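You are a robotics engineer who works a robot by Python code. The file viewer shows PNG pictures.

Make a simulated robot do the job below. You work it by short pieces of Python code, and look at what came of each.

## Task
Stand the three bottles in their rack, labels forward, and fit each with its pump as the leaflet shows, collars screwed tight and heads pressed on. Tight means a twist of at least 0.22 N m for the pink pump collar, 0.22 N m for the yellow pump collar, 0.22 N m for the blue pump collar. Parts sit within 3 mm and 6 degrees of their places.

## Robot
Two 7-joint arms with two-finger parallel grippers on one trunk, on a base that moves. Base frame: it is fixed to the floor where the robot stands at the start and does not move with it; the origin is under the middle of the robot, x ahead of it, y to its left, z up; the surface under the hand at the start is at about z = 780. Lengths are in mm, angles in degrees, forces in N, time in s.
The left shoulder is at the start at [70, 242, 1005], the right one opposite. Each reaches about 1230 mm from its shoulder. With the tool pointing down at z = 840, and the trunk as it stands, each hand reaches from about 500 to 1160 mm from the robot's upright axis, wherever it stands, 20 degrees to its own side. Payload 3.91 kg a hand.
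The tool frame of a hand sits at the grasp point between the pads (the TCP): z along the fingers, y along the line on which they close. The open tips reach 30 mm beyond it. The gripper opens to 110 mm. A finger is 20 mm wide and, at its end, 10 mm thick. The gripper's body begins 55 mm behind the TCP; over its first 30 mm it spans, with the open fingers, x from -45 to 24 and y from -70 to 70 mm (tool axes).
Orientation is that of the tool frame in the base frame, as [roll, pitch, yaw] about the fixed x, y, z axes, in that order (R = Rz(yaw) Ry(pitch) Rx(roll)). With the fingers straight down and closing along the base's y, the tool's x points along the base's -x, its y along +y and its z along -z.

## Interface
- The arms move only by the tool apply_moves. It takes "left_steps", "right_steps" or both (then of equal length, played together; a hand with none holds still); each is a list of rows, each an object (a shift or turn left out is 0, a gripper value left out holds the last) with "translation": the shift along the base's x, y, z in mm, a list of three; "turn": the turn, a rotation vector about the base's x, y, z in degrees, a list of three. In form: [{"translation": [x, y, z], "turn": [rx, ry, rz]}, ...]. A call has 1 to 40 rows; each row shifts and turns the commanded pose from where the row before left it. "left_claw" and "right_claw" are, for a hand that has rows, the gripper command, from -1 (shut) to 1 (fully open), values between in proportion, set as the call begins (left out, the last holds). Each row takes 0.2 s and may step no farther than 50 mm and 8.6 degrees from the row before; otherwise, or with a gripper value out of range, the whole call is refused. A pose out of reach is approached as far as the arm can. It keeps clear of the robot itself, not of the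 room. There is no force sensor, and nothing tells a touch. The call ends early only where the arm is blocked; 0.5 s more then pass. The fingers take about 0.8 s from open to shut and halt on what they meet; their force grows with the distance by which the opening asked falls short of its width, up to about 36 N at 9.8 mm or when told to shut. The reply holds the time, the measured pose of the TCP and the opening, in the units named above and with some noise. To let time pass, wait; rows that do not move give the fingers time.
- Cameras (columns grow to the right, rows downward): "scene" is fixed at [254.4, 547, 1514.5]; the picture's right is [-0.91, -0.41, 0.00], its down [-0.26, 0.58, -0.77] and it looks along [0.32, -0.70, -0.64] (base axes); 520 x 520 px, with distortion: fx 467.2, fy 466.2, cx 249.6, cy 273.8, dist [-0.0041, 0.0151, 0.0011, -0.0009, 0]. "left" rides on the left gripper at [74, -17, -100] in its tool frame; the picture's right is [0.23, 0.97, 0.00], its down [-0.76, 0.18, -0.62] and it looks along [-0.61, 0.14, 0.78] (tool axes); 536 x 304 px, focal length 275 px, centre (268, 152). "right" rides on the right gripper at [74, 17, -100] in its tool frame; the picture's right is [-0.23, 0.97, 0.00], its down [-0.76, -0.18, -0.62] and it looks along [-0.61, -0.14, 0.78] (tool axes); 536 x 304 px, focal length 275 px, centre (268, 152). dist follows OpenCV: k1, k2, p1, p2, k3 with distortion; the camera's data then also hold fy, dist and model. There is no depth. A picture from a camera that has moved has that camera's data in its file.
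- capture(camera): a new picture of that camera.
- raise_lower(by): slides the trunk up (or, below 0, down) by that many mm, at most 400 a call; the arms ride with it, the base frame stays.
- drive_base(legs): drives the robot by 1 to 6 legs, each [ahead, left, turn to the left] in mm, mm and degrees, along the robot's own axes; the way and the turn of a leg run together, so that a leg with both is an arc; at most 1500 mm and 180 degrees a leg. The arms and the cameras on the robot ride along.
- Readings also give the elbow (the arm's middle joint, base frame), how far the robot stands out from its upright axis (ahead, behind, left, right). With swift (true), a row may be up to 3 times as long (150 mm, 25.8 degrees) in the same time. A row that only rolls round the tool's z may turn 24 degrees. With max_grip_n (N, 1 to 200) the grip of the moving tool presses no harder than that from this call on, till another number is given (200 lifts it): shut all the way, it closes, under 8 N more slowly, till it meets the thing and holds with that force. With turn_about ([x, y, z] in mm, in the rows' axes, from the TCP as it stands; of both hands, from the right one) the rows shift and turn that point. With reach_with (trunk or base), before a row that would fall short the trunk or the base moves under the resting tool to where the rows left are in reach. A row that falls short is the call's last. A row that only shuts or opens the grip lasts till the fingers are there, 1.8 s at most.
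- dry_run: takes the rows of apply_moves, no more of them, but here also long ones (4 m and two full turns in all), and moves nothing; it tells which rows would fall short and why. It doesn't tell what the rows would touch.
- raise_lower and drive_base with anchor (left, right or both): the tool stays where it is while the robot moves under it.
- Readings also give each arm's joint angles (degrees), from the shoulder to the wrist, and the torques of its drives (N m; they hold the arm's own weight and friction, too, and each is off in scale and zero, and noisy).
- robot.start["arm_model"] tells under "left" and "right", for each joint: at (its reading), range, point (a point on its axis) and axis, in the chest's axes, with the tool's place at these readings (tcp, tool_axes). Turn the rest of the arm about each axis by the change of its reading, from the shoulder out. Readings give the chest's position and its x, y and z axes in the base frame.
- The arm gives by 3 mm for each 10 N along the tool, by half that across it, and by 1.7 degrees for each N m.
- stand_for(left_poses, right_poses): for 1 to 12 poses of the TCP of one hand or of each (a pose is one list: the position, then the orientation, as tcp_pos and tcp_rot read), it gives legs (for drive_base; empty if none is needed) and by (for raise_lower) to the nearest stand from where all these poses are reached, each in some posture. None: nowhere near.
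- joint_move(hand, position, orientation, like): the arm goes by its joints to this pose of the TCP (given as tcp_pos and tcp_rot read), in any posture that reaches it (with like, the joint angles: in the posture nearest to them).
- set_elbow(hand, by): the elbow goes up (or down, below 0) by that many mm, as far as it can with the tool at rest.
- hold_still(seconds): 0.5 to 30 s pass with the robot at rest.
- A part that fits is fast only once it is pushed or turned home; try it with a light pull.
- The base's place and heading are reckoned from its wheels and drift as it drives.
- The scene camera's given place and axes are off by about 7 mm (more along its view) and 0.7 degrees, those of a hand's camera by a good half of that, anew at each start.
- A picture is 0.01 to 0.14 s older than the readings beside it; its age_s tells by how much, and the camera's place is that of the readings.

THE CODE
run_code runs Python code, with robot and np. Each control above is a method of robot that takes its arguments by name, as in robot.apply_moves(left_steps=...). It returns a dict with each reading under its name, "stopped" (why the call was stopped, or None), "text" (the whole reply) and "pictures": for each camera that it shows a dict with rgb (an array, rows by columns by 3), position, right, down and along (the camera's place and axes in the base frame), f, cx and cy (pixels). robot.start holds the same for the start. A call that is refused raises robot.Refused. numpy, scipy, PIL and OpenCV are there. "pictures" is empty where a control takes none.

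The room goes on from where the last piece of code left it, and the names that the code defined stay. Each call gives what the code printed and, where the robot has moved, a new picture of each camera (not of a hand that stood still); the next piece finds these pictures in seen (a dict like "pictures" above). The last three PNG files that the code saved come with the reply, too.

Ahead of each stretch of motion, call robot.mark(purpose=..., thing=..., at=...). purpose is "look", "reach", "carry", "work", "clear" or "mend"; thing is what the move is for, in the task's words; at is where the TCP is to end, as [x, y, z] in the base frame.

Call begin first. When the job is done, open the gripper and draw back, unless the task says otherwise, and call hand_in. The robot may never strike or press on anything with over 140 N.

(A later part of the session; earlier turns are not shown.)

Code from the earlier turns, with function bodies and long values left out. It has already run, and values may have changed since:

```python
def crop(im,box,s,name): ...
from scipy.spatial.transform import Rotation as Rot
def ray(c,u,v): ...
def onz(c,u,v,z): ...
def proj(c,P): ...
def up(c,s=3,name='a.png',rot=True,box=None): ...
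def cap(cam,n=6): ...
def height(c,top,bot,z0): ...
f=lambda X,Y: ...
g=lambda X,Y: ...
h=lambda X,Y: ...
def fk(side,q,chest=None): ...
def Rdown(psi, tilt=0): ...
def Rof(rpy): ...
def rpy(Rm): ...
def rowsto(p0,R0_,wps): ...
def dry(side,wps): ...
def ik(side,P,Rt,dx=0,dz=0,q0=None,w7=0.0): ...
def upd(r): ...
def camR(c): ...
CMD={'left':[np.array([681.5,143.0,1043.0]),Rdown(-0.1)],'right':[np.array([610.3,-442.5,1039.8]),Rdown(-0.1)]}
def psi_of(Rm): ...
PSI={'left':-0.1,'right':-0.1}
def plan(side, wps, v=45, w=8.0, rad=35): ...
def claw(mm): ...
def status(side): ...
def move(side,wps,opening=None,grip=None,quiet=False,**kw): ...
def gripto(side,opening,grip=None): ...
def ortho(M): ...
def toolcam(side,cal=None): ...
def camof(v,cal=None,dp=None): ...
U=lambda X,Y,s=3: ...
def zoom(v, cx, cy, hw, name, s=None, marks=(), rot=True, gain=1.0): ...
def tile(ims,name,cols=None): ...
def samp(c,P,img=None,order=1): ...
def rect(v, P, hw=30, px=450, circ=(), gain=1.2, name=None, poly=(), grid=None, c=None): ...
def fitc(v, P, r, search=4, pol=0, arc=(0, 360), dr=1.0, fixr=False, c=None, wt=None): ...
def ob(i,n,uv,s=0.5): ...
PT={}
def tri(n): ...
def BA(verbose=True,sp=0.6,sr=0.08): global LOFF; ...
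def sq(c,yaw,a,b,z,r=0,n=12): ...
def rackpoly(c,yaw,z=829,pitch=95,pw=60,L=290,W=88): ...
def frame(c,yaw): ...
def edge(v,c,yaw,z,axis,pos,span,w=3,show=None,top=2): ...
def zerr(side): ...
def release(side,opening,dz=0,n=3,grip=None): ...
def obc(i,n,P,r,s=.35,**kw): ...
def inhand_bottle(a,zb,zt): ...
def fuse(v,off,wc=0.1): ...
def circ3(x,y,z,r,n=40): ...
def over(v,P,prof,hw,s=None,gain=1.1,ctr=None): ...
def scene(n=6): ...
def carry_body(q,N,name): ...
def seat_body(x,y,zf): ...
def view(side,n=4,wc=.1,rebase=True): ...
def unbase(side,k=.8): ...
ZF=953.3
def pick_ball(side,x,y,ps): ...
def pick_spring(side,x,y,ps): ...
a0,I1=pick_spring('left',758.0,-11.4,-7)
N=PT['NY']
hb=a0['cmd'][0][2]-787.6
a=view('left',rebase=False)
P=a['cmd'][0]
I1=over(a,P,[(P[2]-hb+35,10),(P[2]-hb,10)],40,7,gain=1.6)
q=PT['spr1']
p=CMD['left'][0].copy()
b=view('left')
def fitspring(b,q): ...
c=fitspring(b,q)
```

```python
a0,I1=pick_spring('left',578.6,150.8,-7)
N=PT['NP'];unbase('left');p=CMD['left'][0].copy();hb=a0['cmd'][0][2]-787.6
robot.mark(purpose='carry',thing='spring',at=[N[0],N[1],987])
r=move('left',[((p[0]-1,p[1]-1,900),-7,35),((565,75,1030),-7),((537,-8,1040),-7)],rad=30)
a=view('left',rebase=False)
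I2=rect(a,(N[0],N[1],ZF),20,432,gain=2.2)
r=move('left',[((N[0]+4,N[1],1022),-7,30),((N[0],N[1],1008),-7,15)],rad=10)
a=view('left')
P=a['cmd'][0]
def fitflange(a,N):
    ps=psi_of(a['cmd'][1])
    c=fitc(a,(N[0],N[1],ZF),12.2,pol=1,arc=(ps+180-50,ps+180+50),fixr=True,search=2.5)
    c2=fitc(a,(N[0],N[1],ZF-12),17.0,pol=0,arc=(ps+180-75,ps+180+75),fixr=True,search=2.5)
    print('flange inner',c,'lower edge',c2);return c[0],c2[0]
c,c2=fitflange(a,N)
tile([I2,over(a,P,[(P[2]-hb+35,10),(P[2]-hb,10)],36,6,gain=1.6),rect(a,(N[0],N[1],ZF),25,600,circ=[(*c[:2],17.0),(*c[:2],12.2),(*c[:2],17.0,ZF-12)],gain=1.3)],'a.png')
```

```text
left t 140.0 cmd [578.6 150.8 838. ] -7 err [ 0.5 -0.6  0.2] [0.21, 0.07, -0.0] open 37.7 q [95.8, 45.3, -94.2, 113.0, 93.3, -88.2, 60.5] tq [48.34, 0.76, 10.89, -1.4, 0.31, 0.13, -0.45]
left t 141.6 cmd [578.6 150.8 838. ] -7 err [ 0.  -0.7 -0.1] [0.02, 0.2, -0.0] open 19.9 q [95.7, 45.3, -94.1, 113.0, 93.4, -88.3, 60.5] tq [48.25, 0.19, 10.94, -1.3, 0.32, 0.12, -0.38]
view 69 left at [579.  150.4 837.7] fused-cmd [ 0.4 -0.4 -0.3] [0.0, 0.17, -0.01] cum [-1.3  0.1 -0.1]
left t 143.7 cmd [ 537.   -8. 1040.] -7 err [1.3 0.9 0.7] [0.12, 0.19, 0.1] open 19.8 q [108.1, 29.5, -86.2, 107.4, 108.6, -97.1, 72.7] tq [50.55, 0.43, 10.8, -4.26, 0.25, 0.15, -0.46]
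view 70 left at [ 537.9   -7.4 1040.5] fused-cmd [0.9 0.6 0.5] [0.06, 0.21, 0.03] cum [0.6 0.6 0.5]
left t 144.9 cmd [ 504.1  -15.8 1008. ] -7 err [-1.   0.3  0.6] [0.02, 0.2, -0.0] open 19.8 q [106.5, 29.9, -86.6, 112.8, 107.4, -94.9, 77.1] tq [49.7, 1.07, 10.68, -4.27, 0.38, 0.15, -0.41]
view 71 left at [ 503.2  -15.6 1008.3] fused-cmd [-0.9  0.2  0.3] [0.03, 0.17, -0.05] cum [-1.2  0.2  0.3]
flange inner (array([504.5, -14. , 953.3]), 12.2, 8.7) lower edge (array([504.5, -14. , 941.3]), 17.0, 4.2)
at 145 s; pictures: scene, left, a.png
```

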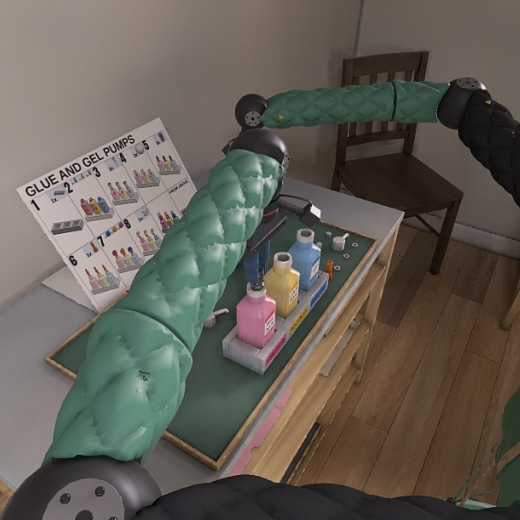

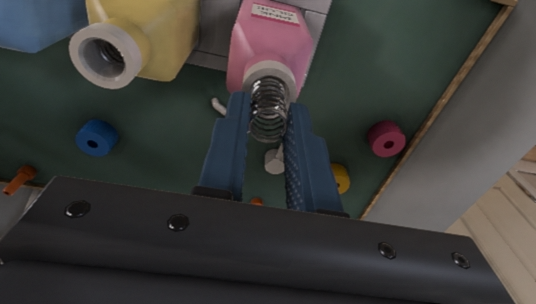

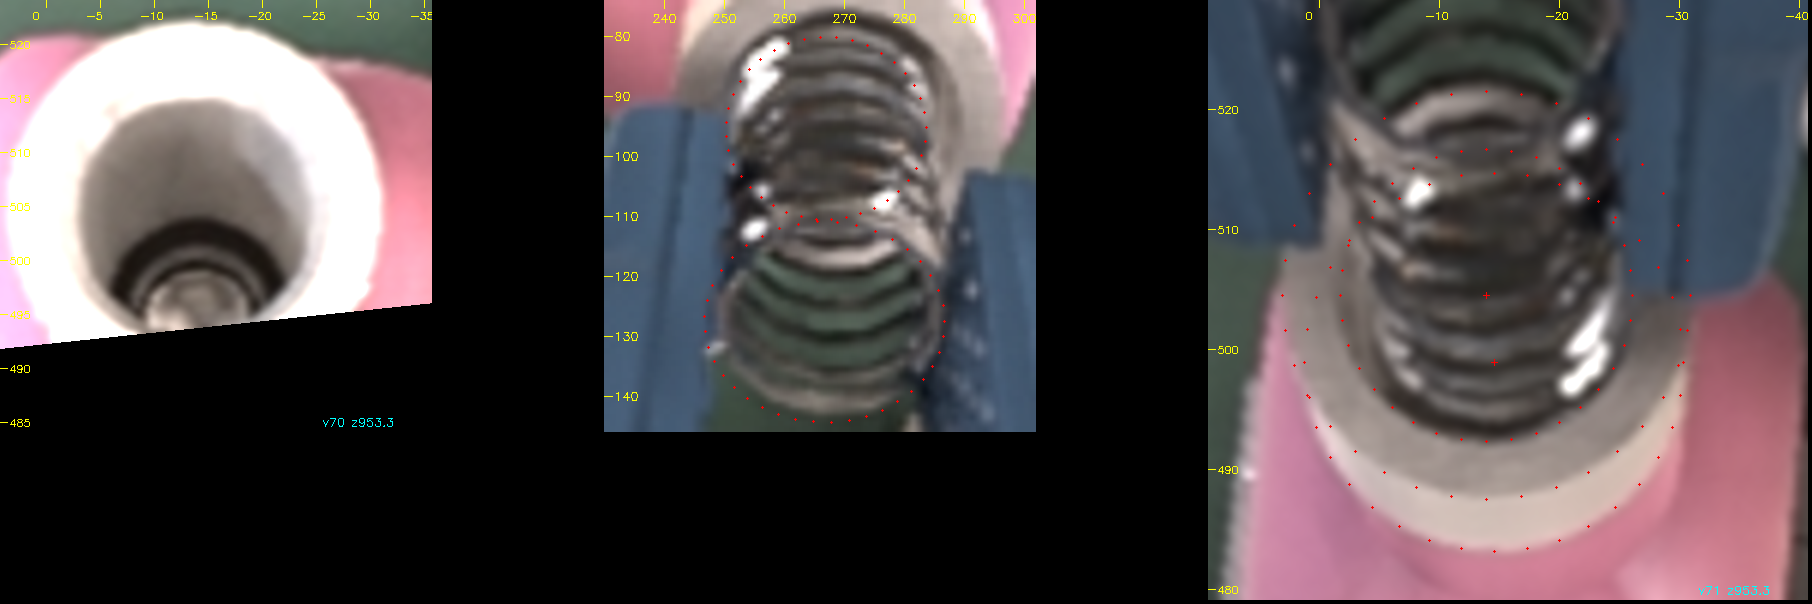

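```python
r=move('left',[((505.0,-14.2,1005.5),-7,5),((505.0,-14.2,987),-7,6)],rad=1)
assert zerr('left')<2.5
r=release('left',34,0,n=3)
b=view('left',rebase=False);I1=over(b,N,[(ZF,17)],40,7,gain=1.8)
q=PT['pis1'];unbase('left');p=CMD['left'][0].copy()
robot.mark(purpose='reach',thing='piston',at=[q[0],q[1],848])
r=move('left',[((p[0]+2,p[1],1010),-7,30),((660,-8,1005),-7),((q[0]-5,q[1],930),-7),((q[0],q[1],878),-7,25)],opening=30,rad=25)
b=view('left')
a=view('right')
c=fitspring(a,(728,-489))
tile([I1,over(b,q,[(835.6,6.3),(799.6,10.4),(787.6,10.4)],40,7,gain=1.8)],'b.png')
```

```text
left t 146.1 cmd [505.  -14.2 987. ] -7 err [ 2.4  0.3 -0.8] [0.02, 0.2, -0.0] open 19.8 q [105.5, 30.1, -88.0, 113.4, 105.8, -93.4, 77.0] tq [50.67, 1.01, 10.5, -3.81, 0.26, 0.16, -0.47]
left t 147.1 cmd [505.  -14.2 987. ] -7 err [ 1.9 -0.3  0. ] [0.14, 0.29, -0.0] open 33.9 q [105.5, 30.1, -88.0, 113.3, 105.9, -93.5, 77.0] tq [50.18, 0.96, 10.61, -3.61, 0.31, 0.09, -0.43]
view 72 left at [506.4 -14.5 987.2] fused-cmd [ 1.4 -0.3  0.2] [0.11, 0.23, -0.04] cum [ 0.2 -0.1  0.5]
left t 149.8 cmd [794.6  -5.4 878. ] -7 err [-0.8 -0.5 -2.6] [0.24, 0.27, -0.2] open 30.8 q [96.5, 18.8, -93.3, 73.0, 95.9, -90.5, 47.1] tq [64.95, 1.55, 10.52, -1.95, 0.26, 0.14, -0.45]
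view 73 left at [793.9  -5.9 876.1] fused-cmd [-0.8 -0.5 -1.9] [0.19, 0.26, -0.14] cum [-1.  -0.4 -1.9]
view 74 right at [ 731.6 -490.5  870.9] fused-cmd [ 0.4  0.1 -0.4] [0.1, 0.14, 0.01] cum [ 2.3 -1.6 -1. ]
(array([ 727.8, -488.6,  822.5]), 10.0, 5.8)
at 150 s; pictures: scene, left, a.png, b.png
```

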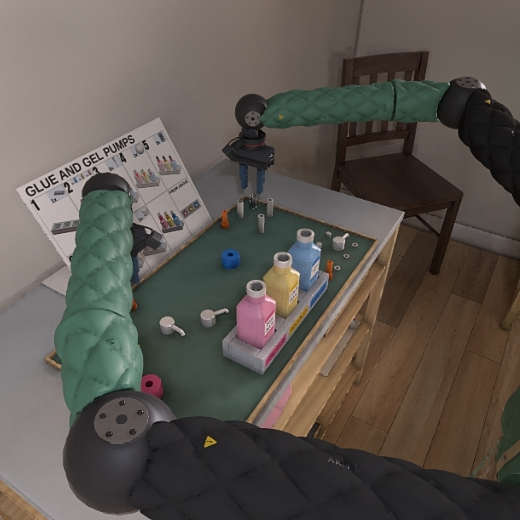

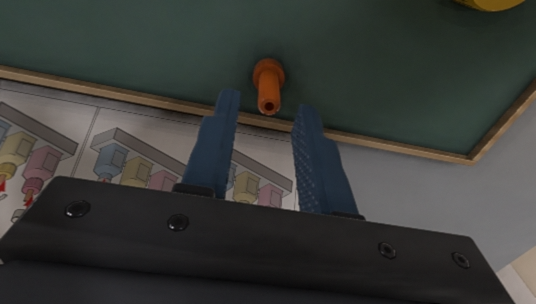

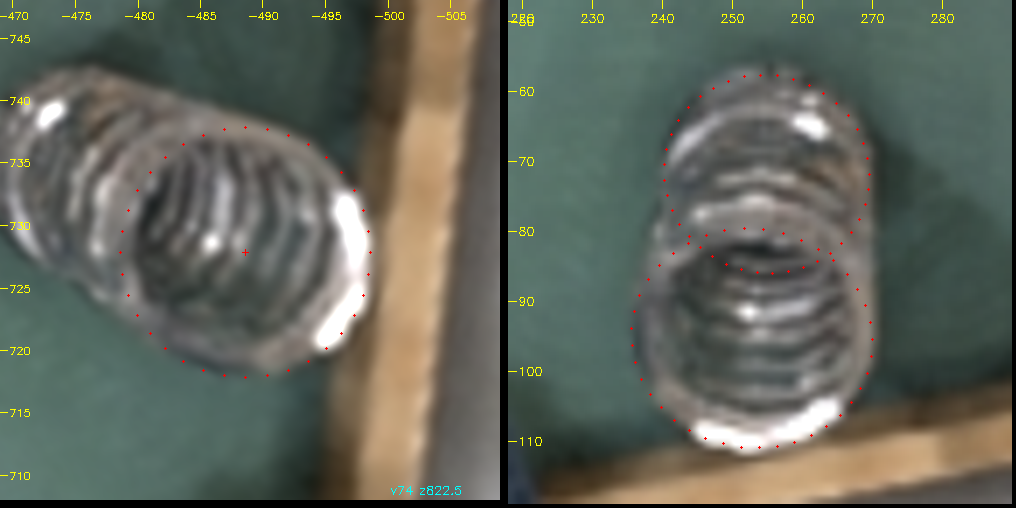

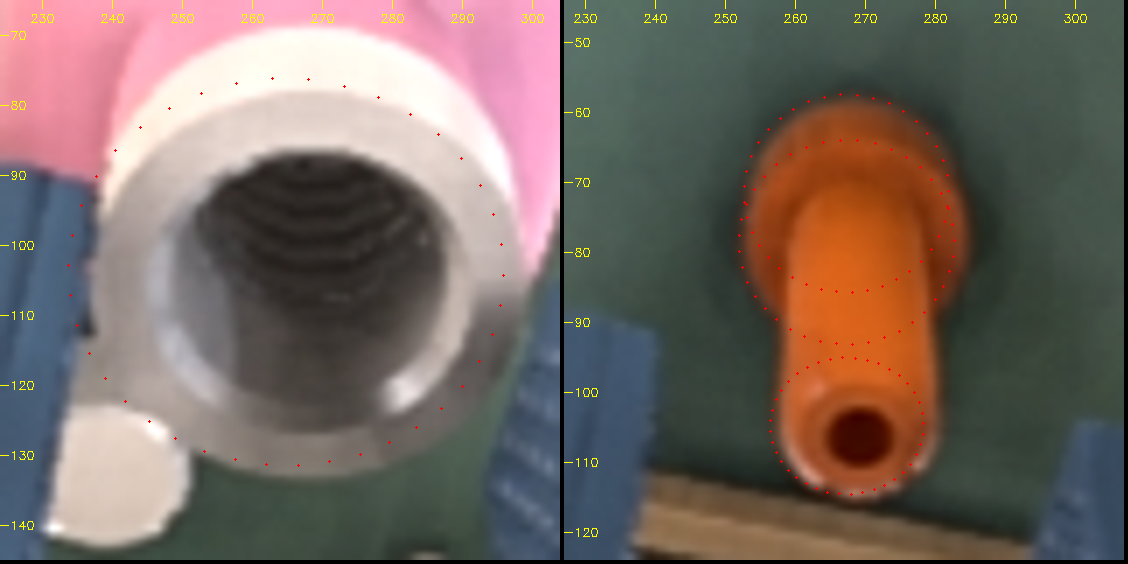

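```python
robot.mark(purpose='reach',thing='spring',at=[728,-489,838])
a0,I1=pick_spring('right',728.8,-489.3,-97)
N=PT['NB'];unbase('right');p=CMD['right'][0].copy();hb=a0['cmd'][0][2]-787.6
robot.mark(purpose='carry',thing='spring',at=[N[0],N[1],987])
r=move('right',[((p[0]-1,p[1]+1,925),-97,35),((600,-340,1025),-97),((N[0]+6,N[1]-6,1030),-97),((N[0],N[1],1008),-97,15)],rad=25)
a=view('right');P=a['cmd'][0]
c,c2=fitflange(a,N)
tile([I1,over(a,P,[(P[2]-hb+35,10),(P[2]-hb,10)],36,6,gain=1.3),rect(a,(N[0],N[1],ZF),25,600,circ=[(*c[:2],17.0),(*c[:2],12.2),(*c[:2],17.0,ZF-12)],gain=1.1)],'a.png')
```

```text
right t 151.4 cmd [ 728.8 -489.3  838. ] -97 err [-1.5  1.3 -0.2] [0.12, 0.19, 0.0] open 39.9 q [106.3, 56.5, -110.9, 85.4, -80.7, 83.2, -56.3] tq [62.72, -8.09, 24.71, -0.84, -0.26, -0.38, 0.21]
right t 153.2 cmd [ 728.8 -489.3  838. ] -97 err [-1.   2.1  0.2] [0.14, 0.29, 0.1] open 19.7 q [106.2, 56.3, -110.8, 85.2, -80.7, 83.4, -56.3] tq [62.21, -7.31, 25.42, -0.17, -0.3, -0.47, 0.18]
view 75 right at [ 728.2 -488.2  839.1] fused-cmd [-0.6  1.1  1.1] [0.11, 0.25, 0.07] cum [ 1.7 -0.5  0.1]
right t 156.5 cmd [ 480.3 -203.9 1008. ] -97 err [-0.5 -0.7  0.2] [0.11, 0.09, 0.1] open 19.7 q [121.6, 52.5, -103.4, 122.5, -68.2, 90.0, -15.3] tq [51.2, -11.52, 22.6, -5.62, -0.26, -0.35, 0.14]
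view 76 right at [ 480.9 -205.4 1009. ] fused-cmd [ 0.6 -1.5  1. ] [0.05, 0.04, 0.05] cum [ 0.9 -1.6  1. ]
flange inner (array([ 478.8, -204.9,  953.3]), 12.2, 9.8) lower edge (array([ 479.5, -204.4,  941.3]), 17.0, 4.8)
at 156 s; pictures: scene, right, a.png
```

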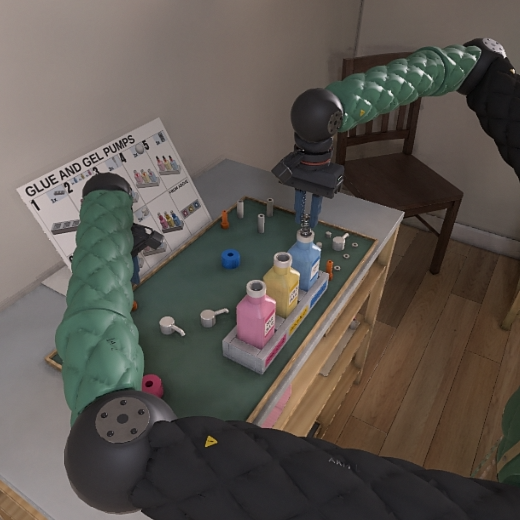

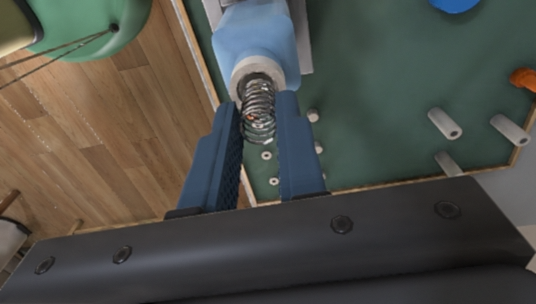

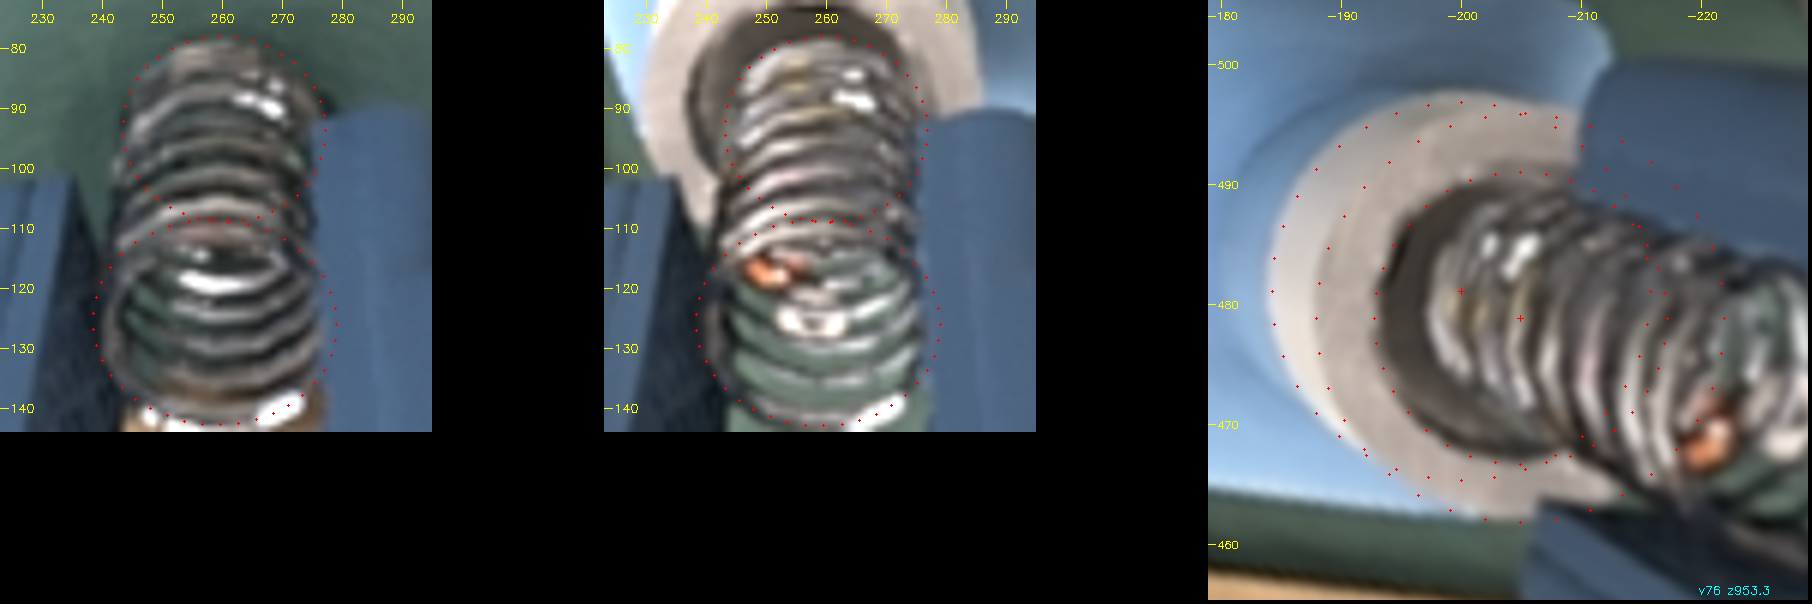

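```python
r=move('right',[((479.6,-204.9,1006),-97,5),((479.6,-204.9,987),-97,6)],rad=1)
assert zerr('right')<2.8
r=release('right',32,0,n=3)
b=view('right',rebase=False);I1=over(b,N,[(ZF,17)],40,7,gain=1.3);tile([I1],'a.png')
def lean(ps,deg):
    # rotation vector that leans the hand's top toward its look direction (away from the camera side)
    y=np.radians(ps);return np.array([-np.sin(y),np.cos(y),0])*np.radians(deg)
T25=lean(-97,25);Rl=Rot.from_rotvec(T25).as_matrix()@Rdown(-97);print(np.round(Rl,2).tolist())
q=PT['pis3'];G=np.array([q[0],q[1],824])-Rl@[0,0,20];print(G)
dry('right',[((470,-260,1010),Rl),(G+[0,-10,60],Rl),(G,Rl),(G+[0,0,190],Rl),(G+[40,78,190],Rl),(G+[40,78,146],Rl)])
```

```text
right t 157.9 cmd [ 479.6 -204.9  987. ] -97 err [1.  1.1 0.2] [0.11, 0.09, 0.1] open 19.7 q [120.5, 52.7, -104.7, 123.6, -69.9, 88.3, -14.8] tq [51.79, -9.92, 22.04, -3.89, -0.37, -0.25, 0.22]
right t 158.8 cmd [ 479.6 -204.9  987. ] -97 err [0.7 2.  1.1] [0.11, 0.09, 0.1] open 31.7 q [120.4, 52.7, -104.6, 123.5, -69.9, 88.3, -14.9] tq [52.12, -9.69, 22.53, -4.07, -0.5, -0.38, 0.11]
view 77 right at [ 480.7 -204.5  987.4] fused-cmd [1.1 0.4 0.4] [0.05, 0.08, 0.03] cum [ 2.  -1.2  1.4]
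[[0.11, 0.99, 0.05], [0.9, -0.12, 0.42], [0.42, 0.0, -0.91]]
[ 439.2 -290.1  842.1]
right every row is in reach
at 159 s; pictures: scene, right, a.png
```

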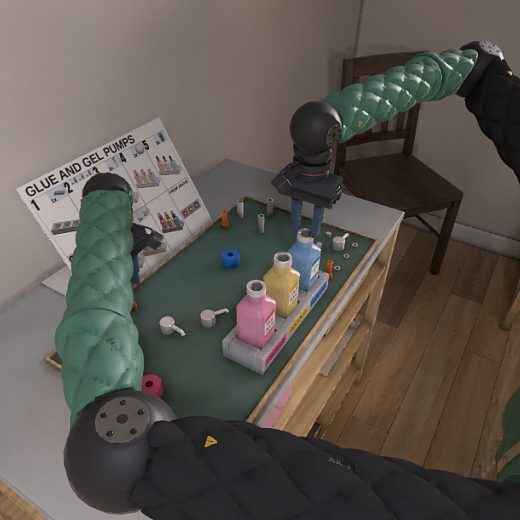

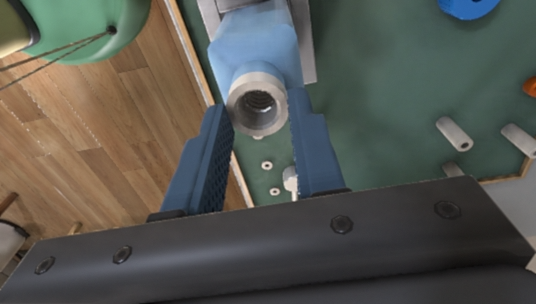

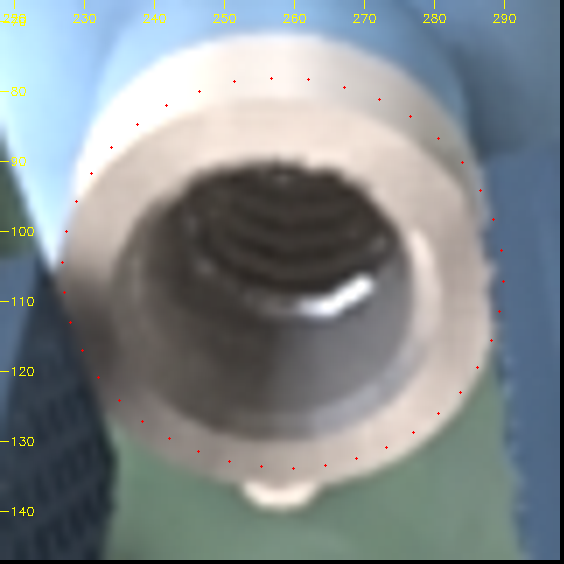

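```python
unbase('right',.6);p=CMD['right'][0].copy()
robot.mark(purpose='reach',thing='piston',at=G.tolist())
A=G-Rl@[0,0,32]
r=move('right',[((p[0]-1,p[1]-2,1010),-97,30,T25*.1),((440,-312,1000),-97,45,T25),(A+[0,-4,40],-97,45,T25),(A,-97,22,T25)],opening=30,rad=25)
a=view('right');up(a,2,'b.png')
def fitpis(a,q):
    c=fitc(a,(q[0],q[1],835.6),2.6,pol=1,search=3,dr=.4);print('piston top',c)
    return c[0],over(a,c[0],[(835.6,2.6),(799.6,10.4),(787.6,10.4)],40,7,gain=1.4)
c,I=fitpis(a,q);tile([I],'a.png')
```

```text
right t 161.1 cmd [ 437.6 -303.5  871.1] -97 err [-1.5 -2.2 -0.8] [-0.19, 0.11, 0.04] open 31.2 q [110.9, 76.4, -106.8, 130.9, -71.6, 68.0, -32.0] tq [36.52, -10.49, 22.79, 0.69, -0.23, -0.79, 0.27]
view 78 right at [ 436.6 -306.2  871.1] fused-cmd [-0.9 -2.6 -0.1] [-0.14, 0.1, 0.06] cum [-0.6 -3.3  0.3]
piston top (array([ 438.9, -282.4,  835.6]), 2.86, 7.3)
at 161 s; pictures: scene, right, b.png, a.png
```

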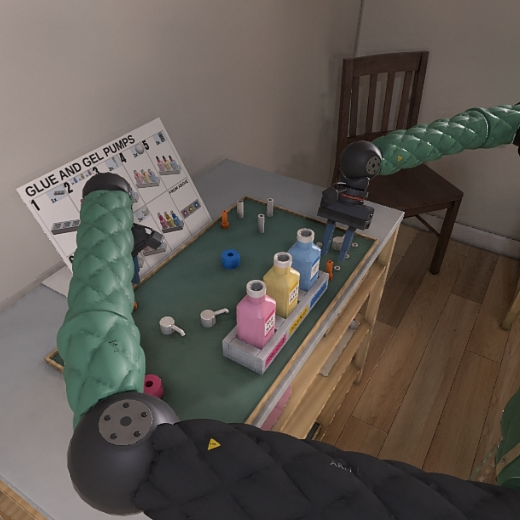

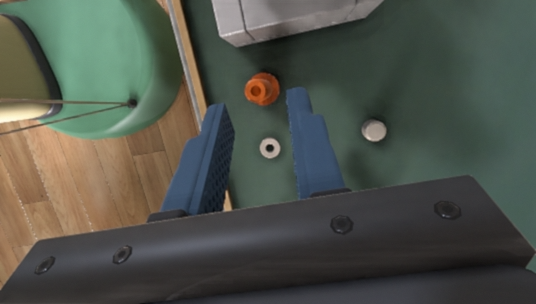

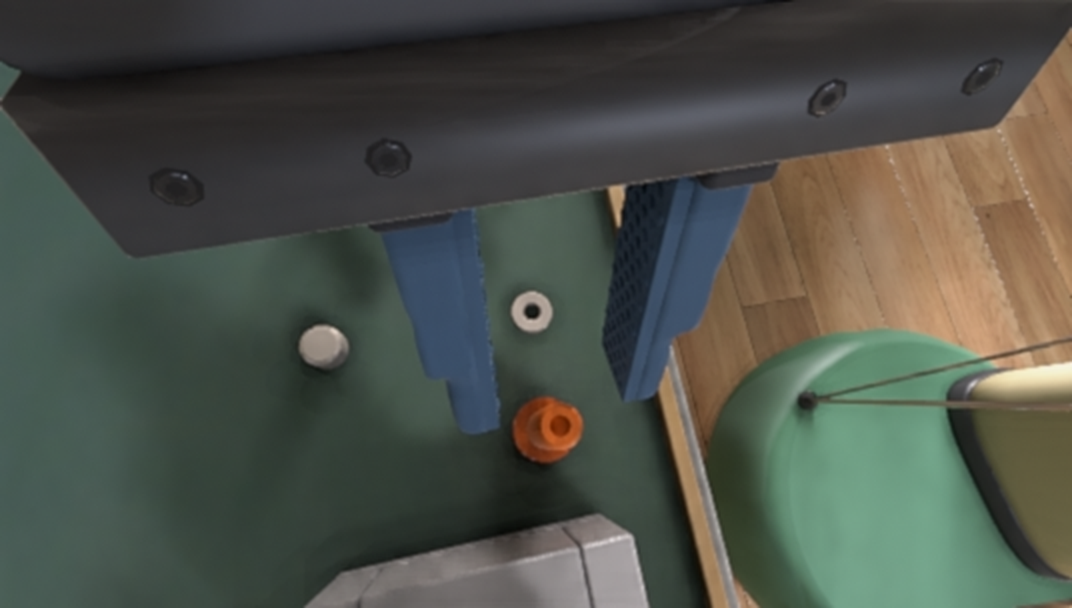

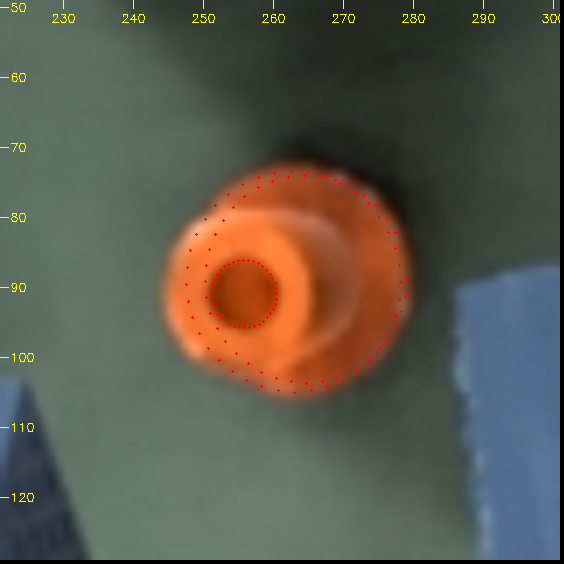

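```python
r=move('right',[((438.2,-292.0,842),-97,10,T25)])
r=gripto('right',0,grip=14)
a0=view('right');P0=a0['cmd'][0]
c0,I1=fitpis(a0,(438.9,-282.4));off=c0-P0;print('top rel TCP',off)
N=PT['NB'];unbase('right');p=CMD['right'][0].copy()
T=np.array([479.7,-204.2,ZF+4+48])-off;print(T)
robot.mark(purpose='carry',thing='piston',at=(T-[0,0,22]).tolist())
r=move('right',[((p[0],p[1]-2,900),-97,35,T25),((p[0]+3,p[1]+3,T[2]+18),-97,45,T25),(T+[-3,-6,18],-97,40,T25),(T,-97,15,T25)],rad=20)
a=view('right');P=a['cmd'][0];up(a,2,'b.png')
ct=fitc(a,P+off,2.8,pol=1,search=2,dr=.3);print('top',ct,ct[0]-P)
cf=fitc(a,(479.7,-204.2,ZF),17.0,pol=0,search=3,dr=.3,arc=(20,150));print('flange',cf)
tile([I1,rect(a,(N[0],N[1],ZF),25,560,circ=[(*cf[0][:2],cf[1]),(*cf[0][:2],12.2),(*ct[0][:2],2.8,ct[0][2]),(*ct[0][:2],10.8,ct[0][2]-36),(*ct[0][:2],10.8,ct[0][2]-48)],gain=1.1)],'a.png')
```

```text
right t 162.8 cmd [ 438.2 -292.   842. ] -97 err [1.  2.3 1.7] [0.09, -0.1, 0.06] open 31.0 q [108.2, 74.9, -107.5, 131.4, -74.5, 64.7, -30.7] tq [39.31, -9.77, 21.57, 1.02, -0.37, -0.8, 0.14]
right t 164.4 cmd [ 438.2 -292.   842. ] -97 err [1.  2.2 1.6] [0.01, 0.09, 0.04] open 12.1 q [108.1, 74.9, -107.4, 131.3, -74.4, 64.8, -30.7] tq [37.14, -7.79, 21.25, 1.48, -0.12, -0.97, 0.28]
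view 79 right at [ 439.6 -291.   843.4] fused-cmd [1.4 1.  1.4] [0.04, 0.09, 0.08] cum [ 0.8 -2.2  1.7]
piston top (array([ 440.4, -281.7,  835.6]), 2.89, 4.8)
top rel TCP [ 0.8  9.3 -7.8]
[ 478.9 -213.5 1013.1]
right t 166.7 cmd [ 478.9 -213.5 1013.1] -97 err [0.5 1.1 0.1] [0.01, 0.09, 0.04] open 12.1 q [116.8, 62.7, -98.4, 124.1, -62.2, 72.6, -22.8] tq [47.0, -11.17, 22.92, -2.93, -0.36, -0.92, 0.19]
view 80 right at [ 479.4 -213.4 1013.3] fused-cmd [0.4 0.  0.3] [0.06, 0.1, 0.06] cum [ 0.6 -0.4  0.6]
top (array([ 480.2, -204.2, 1005.6]), 2.89, 4.8) [ 0.8  9.3 -7.8]
flange (array([ 482.6, -205.8,  953.3]), 16.54, 3.9)
at 167 s; pictures: scene, right, b.png, a.png
```

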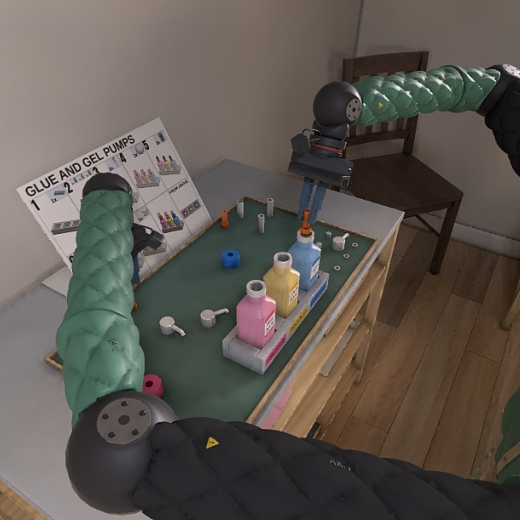

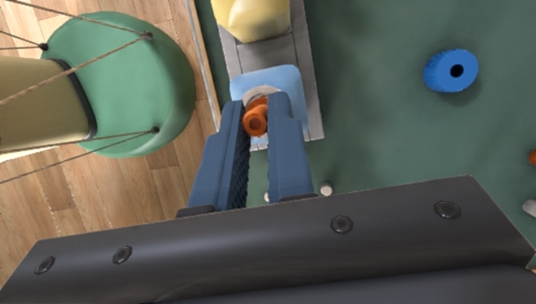

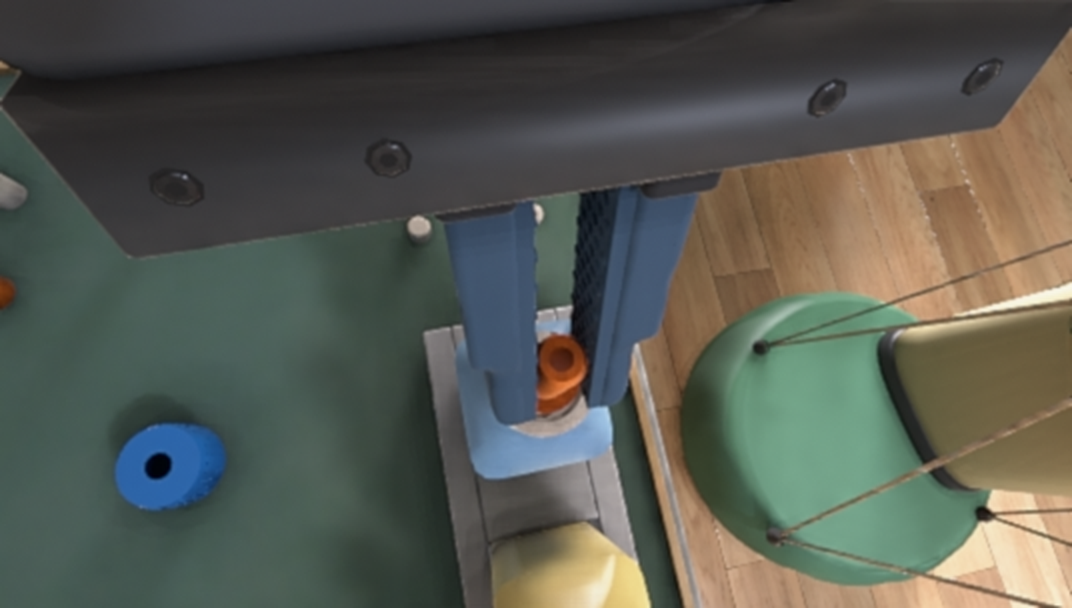

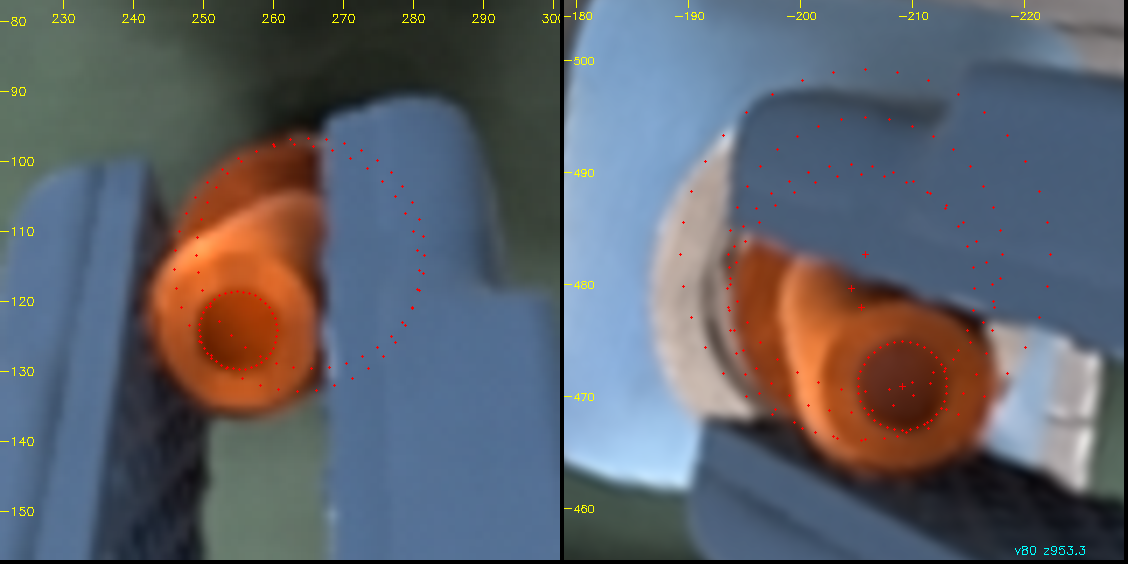

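```python
cf=fitc(a,(479.5,-203.6,ZF),17.0,pol=0,search=1.5,fixr=True,arc=(45,130),wt=None);print('flange',cf)
cf2=fitc(a,(479.5,-203.6,ZF),12.2,pol=1,search=1.5,fixr=True,arc=(60,140));print('inner',cf2)
p=CMD['right'][0].copy();x,y=p[0]-.8,p[1]+.6
r=move('right',[((x,y,p[2]-2),-97,4,T25),((x,y,p[2]-21),-97,6,T25)],rad=1)
a=view('right',rebase=False);P=a['cmd'][0]
s=scene()
tile([over(a,P+off,[(ZF,17),((P+off)[2],2.8)],40,7),over(s,P+off,[(ZF,17),((P+off)[2],6.3)],24,12)],'a.png')
```

```text
flange (array([ 479.2, -203.4,  953.3]), 17.0, 3.8)
inner (array([ 478.5, -203.3,  953.3]), 12.2, 8.6)
right t 167.9 cmd [ 478.6 -212.8  992.3] -97 err [-0.4 -0.1  3.3] [0.3, -0.04, 0.1] open 12.1 q [115.3, 63.2, -98.7, 125.0, -63.7, 71.3, -22.8] tq [38.33, -9.96, 16.79, -0.51, -0.61, -0.1, 0.07]
view 81 right at [ 478.5 -213.7  995.4] fused-cmd [-0.1 -0.9  3.1] [0.22, -0.03, 0.08] cum [ 0.5 -1.3  3.7]
at 168 s; pictures: scene, right, a.png
```

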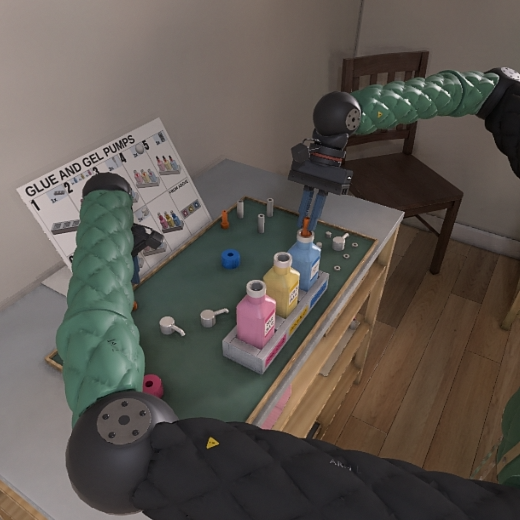

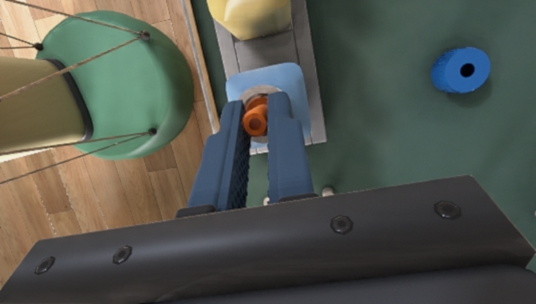

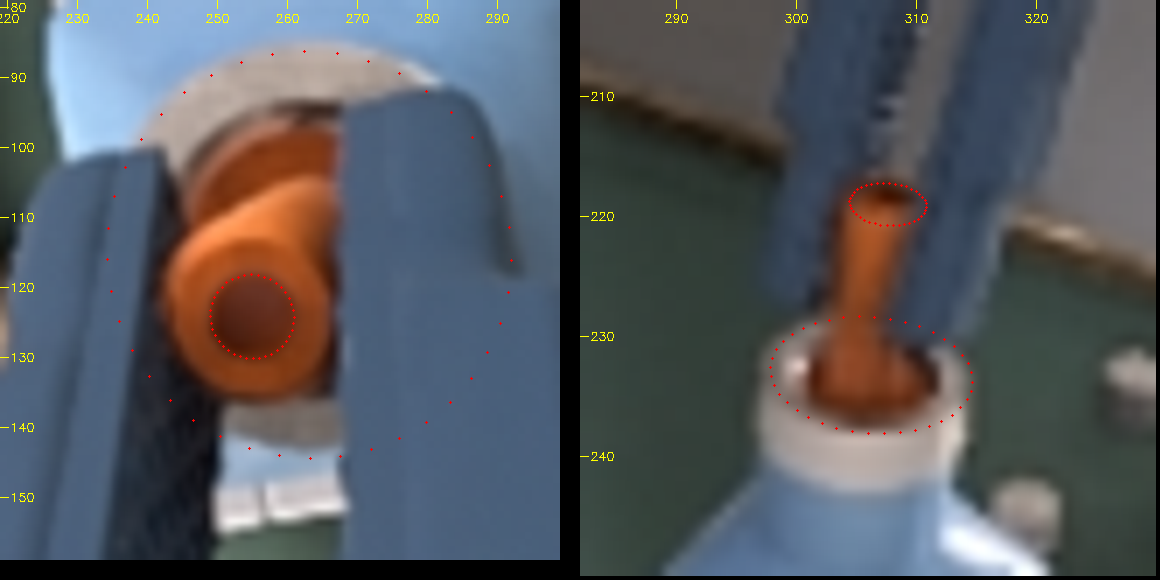

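```python
robot.mark(purpose='clear',thing='piston',at=[479,-220,1030])
r=release('right',30,3,n=3)
q=PT['pis2'];unbase('right');p=CMD['right'][0].copy()
robot.mark(purpose='reach',thing='piston',at=[q[0],q[1],848])
r=move('right',[(p+[0,-10,45],-97,30,T25),((620,-290,1020),-97,45,T25*.3),((q[0]-6,q[1]+3,935),-97),((q[0],q[1],880),-97,25)],rad=25)
a=view('right');up(a,2,'b.png')
c,I=fitpis(a,q);s=scene()
tile([I,over(s,(480,-204),[(ZF,17),(987.6,6.3)],24,12)],'a.png')
```

```text
right t 168.7 cmd [ 478.6 -212.8  995.3] -97 err [ 0.2  0.1 -0.4] [0.2, -0.02, 0.1] open 30.2 q [116.5, 63.1, -99.9, 125.0, -63.4, 71.1, -22.9] tq [47.08, -11.53, 21.08, -1.96, -0.4, -0.95, 0.16]
right t 171.6 cmd [ 754.7 -366.3  880. ] -97 err [ 1.6 -1.1  0. ] [0.33, 0.26, -0.2] open 30.2 q [108.0, 47.5, -109.2, 84.8, -77.7, 84.9, -48.3] tq [67.64, -5.57, 24.78, -0.67, -0.39, -0.54, 0.06]
view 83 right at [ 756.7 -367.6  879.9] fused-cmd [ 2.  -1.3 -0.1] [0.24, 0.18, -0.07] cum [ 2.1 -1.3 -0. ]
piston top (array([ 754.6, -366.4,  835.6]), 2.73, 8.4)
at 172 s; pictures: scene, right, b.png, a.png
```

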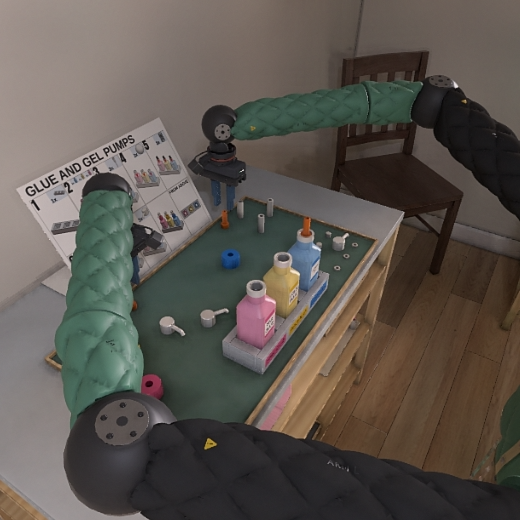

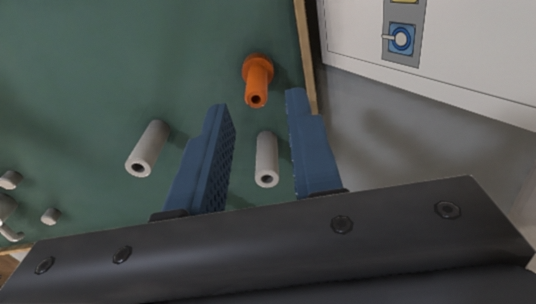

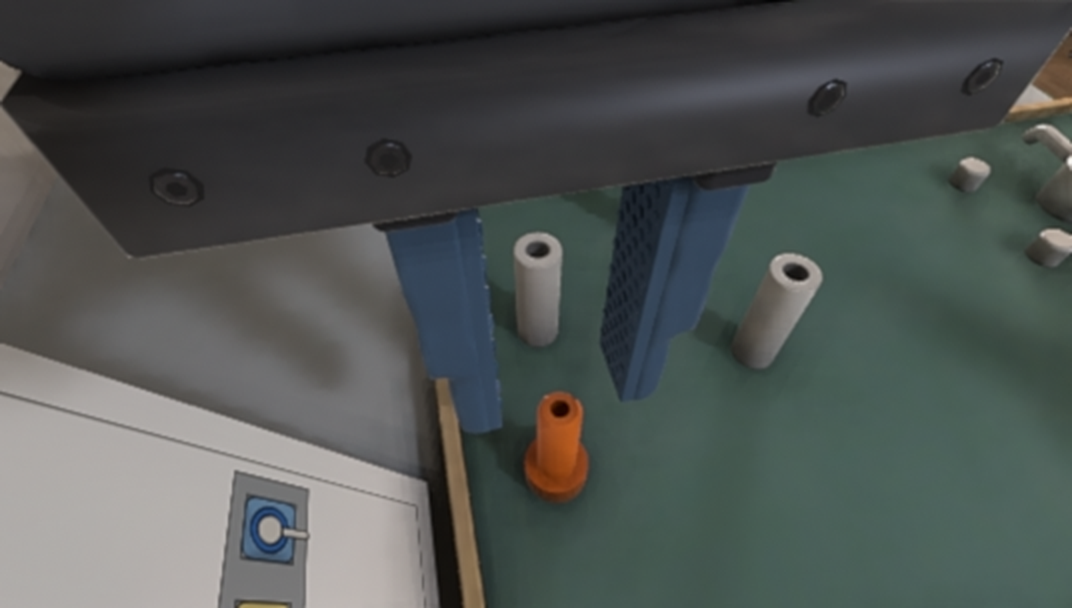

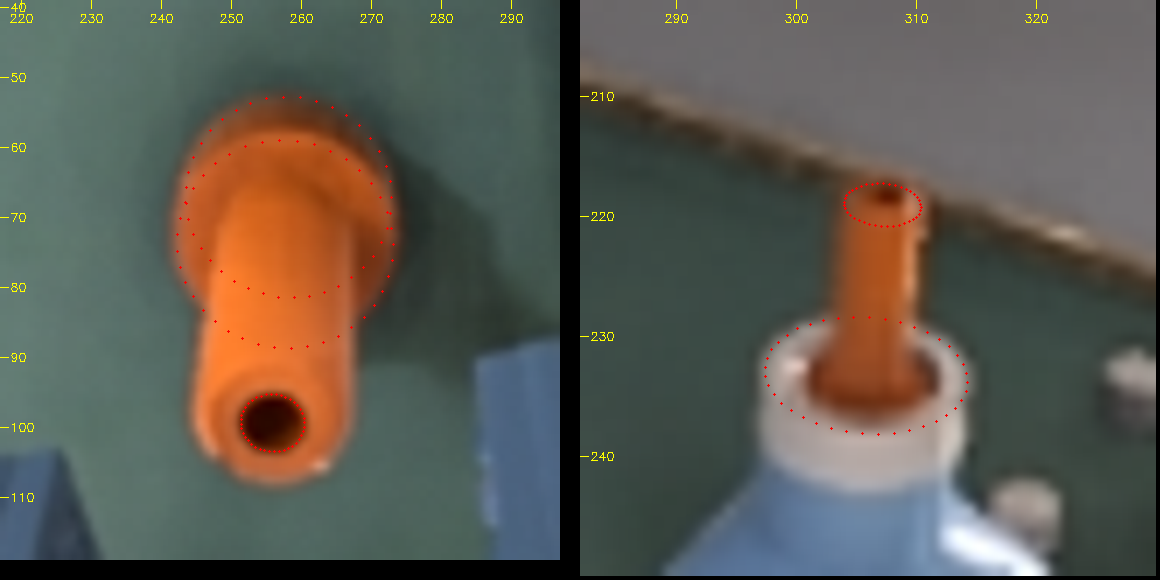

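```python
def pick_piston(side,x,y,ps):
    r=move(side,[((x,y,848),ps,10)])
    r=gripto(side,0,grip=14)
    a0=view(side);P0=a0['cmd'][0]
    c0,I1=fitpis(a0,P0);off=c0-P0;print('top rel TCP',off)
    return off,I1
off,I1=pick_piston('right',755.6,-367.1,-97)
N=np.array([492.3,-109.9]);unbase('right');p=CMD['right'][0].copy()
T=np.array([N[0],N[1],ZF+4+48])-off
robot.mark(purpose='carry',thing='piston',at=(T-[0,0,18]).tolist())
r=move('right',[((p[0]-2,p[1]+2,910),-97,35),((610,-175,1035),-97),(T+[10,-2,18],-97,40),(T,-97,15)],rad=25)
def check_piston(side,N,off):
    a=view(side);P=a['cmd'][0];ps=PSI[side]
    ct=fitc(a,P+off,2.8,pol=1,search=2,dr=.3);print('top',ct)
    cb=fitc(a,P+off-[0,0,48],10.8,pol=0,search=2,fixr=True,arc=(ps+180-60,ps+180+60));print('base',cb)
    c,c2=fitflange(a,N)
    I=rect(a,(N[0],N[1],ZF),25,560,circ=[(*c2[:2],17),(*c2[:2],12.2),(*c2[:2],17,ZF-12),(*ct[0][:2],2.8,ct[0][2]),(*cb[0][:2],10.8,ct[0][2]-38),(*cb[0][:2],10.8,ct[0][2]-48)],gain=1.1 if side=='right' else 1.6)
    return I
tile([I1,check_piston('right',N,off)],'a.png')
```

```text
right t 173.0 cmd [ 755.6 -367.1  848. ] -97 err [-1.3  0.8  0. ] [0.32, 0.16, -0.2] open 30.2 q [106.8, 47.5, -110.7, 85.5, -78.3, 82.4, -47.9] tq [67.57, -5.02, 25.07, -1.21, -0.18, -0.37, 0.07]
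right t 174.4 cmd [ 755.6 -367.1  848. ] -97 err [-1.8  0.6 -0.2] [0.24, 0.27, -0.1] open 12.5 q [106.7, 47.6, -110.6, 85.5, -78.4, 82.5, -47.9] tq [68.03, -5.79, 25.08, -1.39, -0.32, -0.36, 0.24]
view 85 right at [ 754.5 -366.5  848.4] fused-cmd [-1.1  0.6  0.4] [0.16, 0.24, -0.02] cum [ 1.1 -0.7  0.4]
piston top (array([ 754.2, -367.5,  835.6]), 2.74, 4.9)
top rel TCP [ -0.3  -1.  -12.8]
right t 177.4 cmd [ 492.6 -108.9 1018.1] -97 err [ 2.2 -0.1  1. ] [0.24, 0.27, -0.1] open 12.5 q [121.7, 41.7, -102.4, 118.3, -65.5, 87.2, -9.7] tq [55.38, -7.29, 22.07, -5.34, -0.33, -0.41, 0.22]
view 86 right at [ 494.5 -109.4 1018.5] fused-cmd [ 1.9 -0.5  0.5] [0.16, 0.18, -0.0] cum [ 2.1 -0.7  0.5]
top (array([ 494.4, -110.4, 1005.8]), 2.59, 5.8)
base (array([ 493.6, -110.3,  957.8]), 10.8, 6.0)
flange inner (array([ 491.1, -110.7,  953.3]), 12.2, 9.2) lower edge (array([ 491.3, -110.7,  941.3]), 17.0, 4.0)
at 177 s; pictures: scene, right, a.png
```

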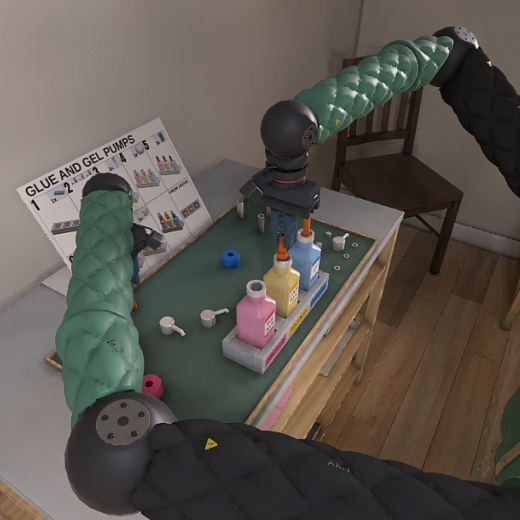

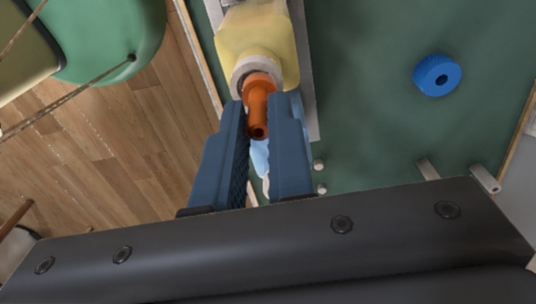

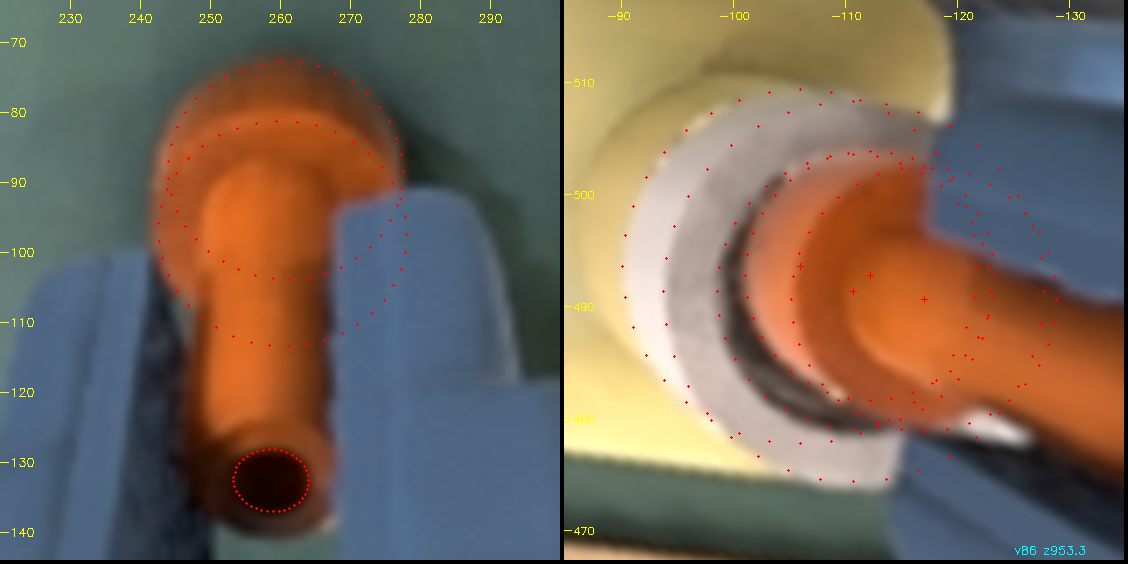

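```python
p=CMD['right'][0].copy();x,y=p[0]-1.8,p[1]-.4
r=move('right',[((x,y,p[2]-1.5),-97,4),((x,y,999.3),-97,5)],rad=1)
a=view('right',rebase=False);P=a['cmd'][0]
I1=over(a,P+off,[(ZF,17),((P+off)[2],2.8)],40,7)
assert P[2]<1002.5
robot.mark(purpose='clear',thing='piston',at=[492,-110,1040])
r=release('right',30,1,n=3)
q=PT['bluC'];unbase('right');p=CMD['right'][0].copy()
robot.mark(purpose='reach',thing='blue pump collar',at=[q[0],q[1],822])
r=move('right',[(p+[0,0,42],-97,30),((610,-190,1030),-60),((q[0]-4,q[1],915),-7),((q[0],q[1],868),-7,25)],opening=62,rad=22)
a=view('right');up(a,2,'b.png')
s=scene()
tile([I1,over(s,(492,-110),[(ZF,17),(987.6,6.3)],24,12)],'a.png')
```

```text
right t 179.0 cmd [ 492.7 -109.8  999.3] -97 err [-0.2  0.5  3.6] [0.32, 0.16, -0.1] open 12.5 q [120.6, 42.0, -102.8, 119.3, -66.9, 86.2, -9.1] tq [49.73, -6.8, 18.47, -3.46, -0.6, -0.42, 0.17]
view 87 right at [ 492.2 -110.  1002.2] fused-cmd [-0.5 -0.2  2.9] [0.17, 0.14, -0.06] cum [ 1.6 -0.9  3.5]
right t 179.9 cmd [ 492.7 -109.8 1000.3] -97 err [-0.3  0.5 -1.2] [0.33, 0.26, -0.1] open 30.1 q [121.2, 41.9, -103.6, 119.4, -66.6, 85.7, -9.2] tq [55.51, -6.44, 22.42, -5.13, -0.35, -0.59, 0.31]
right t 183.4 cmd [ 670.7 -234.8  868. ] -7 err [ 2.3 -0.6  0.4] [0.23, 0.27, 0.2] open 62.4 q [103.6, 46.1, -101.5, 100.1, -81.3, 86.5, -120.4] tq [66.58, -2.72, 25.6, -0.69, -0.31, -0.42, 0.17]
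view 88 right at [ 671.9 -235.2  869.2] fused-cmd [ 1.2 -0.4  1.2] [0.17, 0.29, 0.13] cum [ 1.6 -0.5  1.3]
at 183 s; pictures: scene, right, b.png, a.png
```

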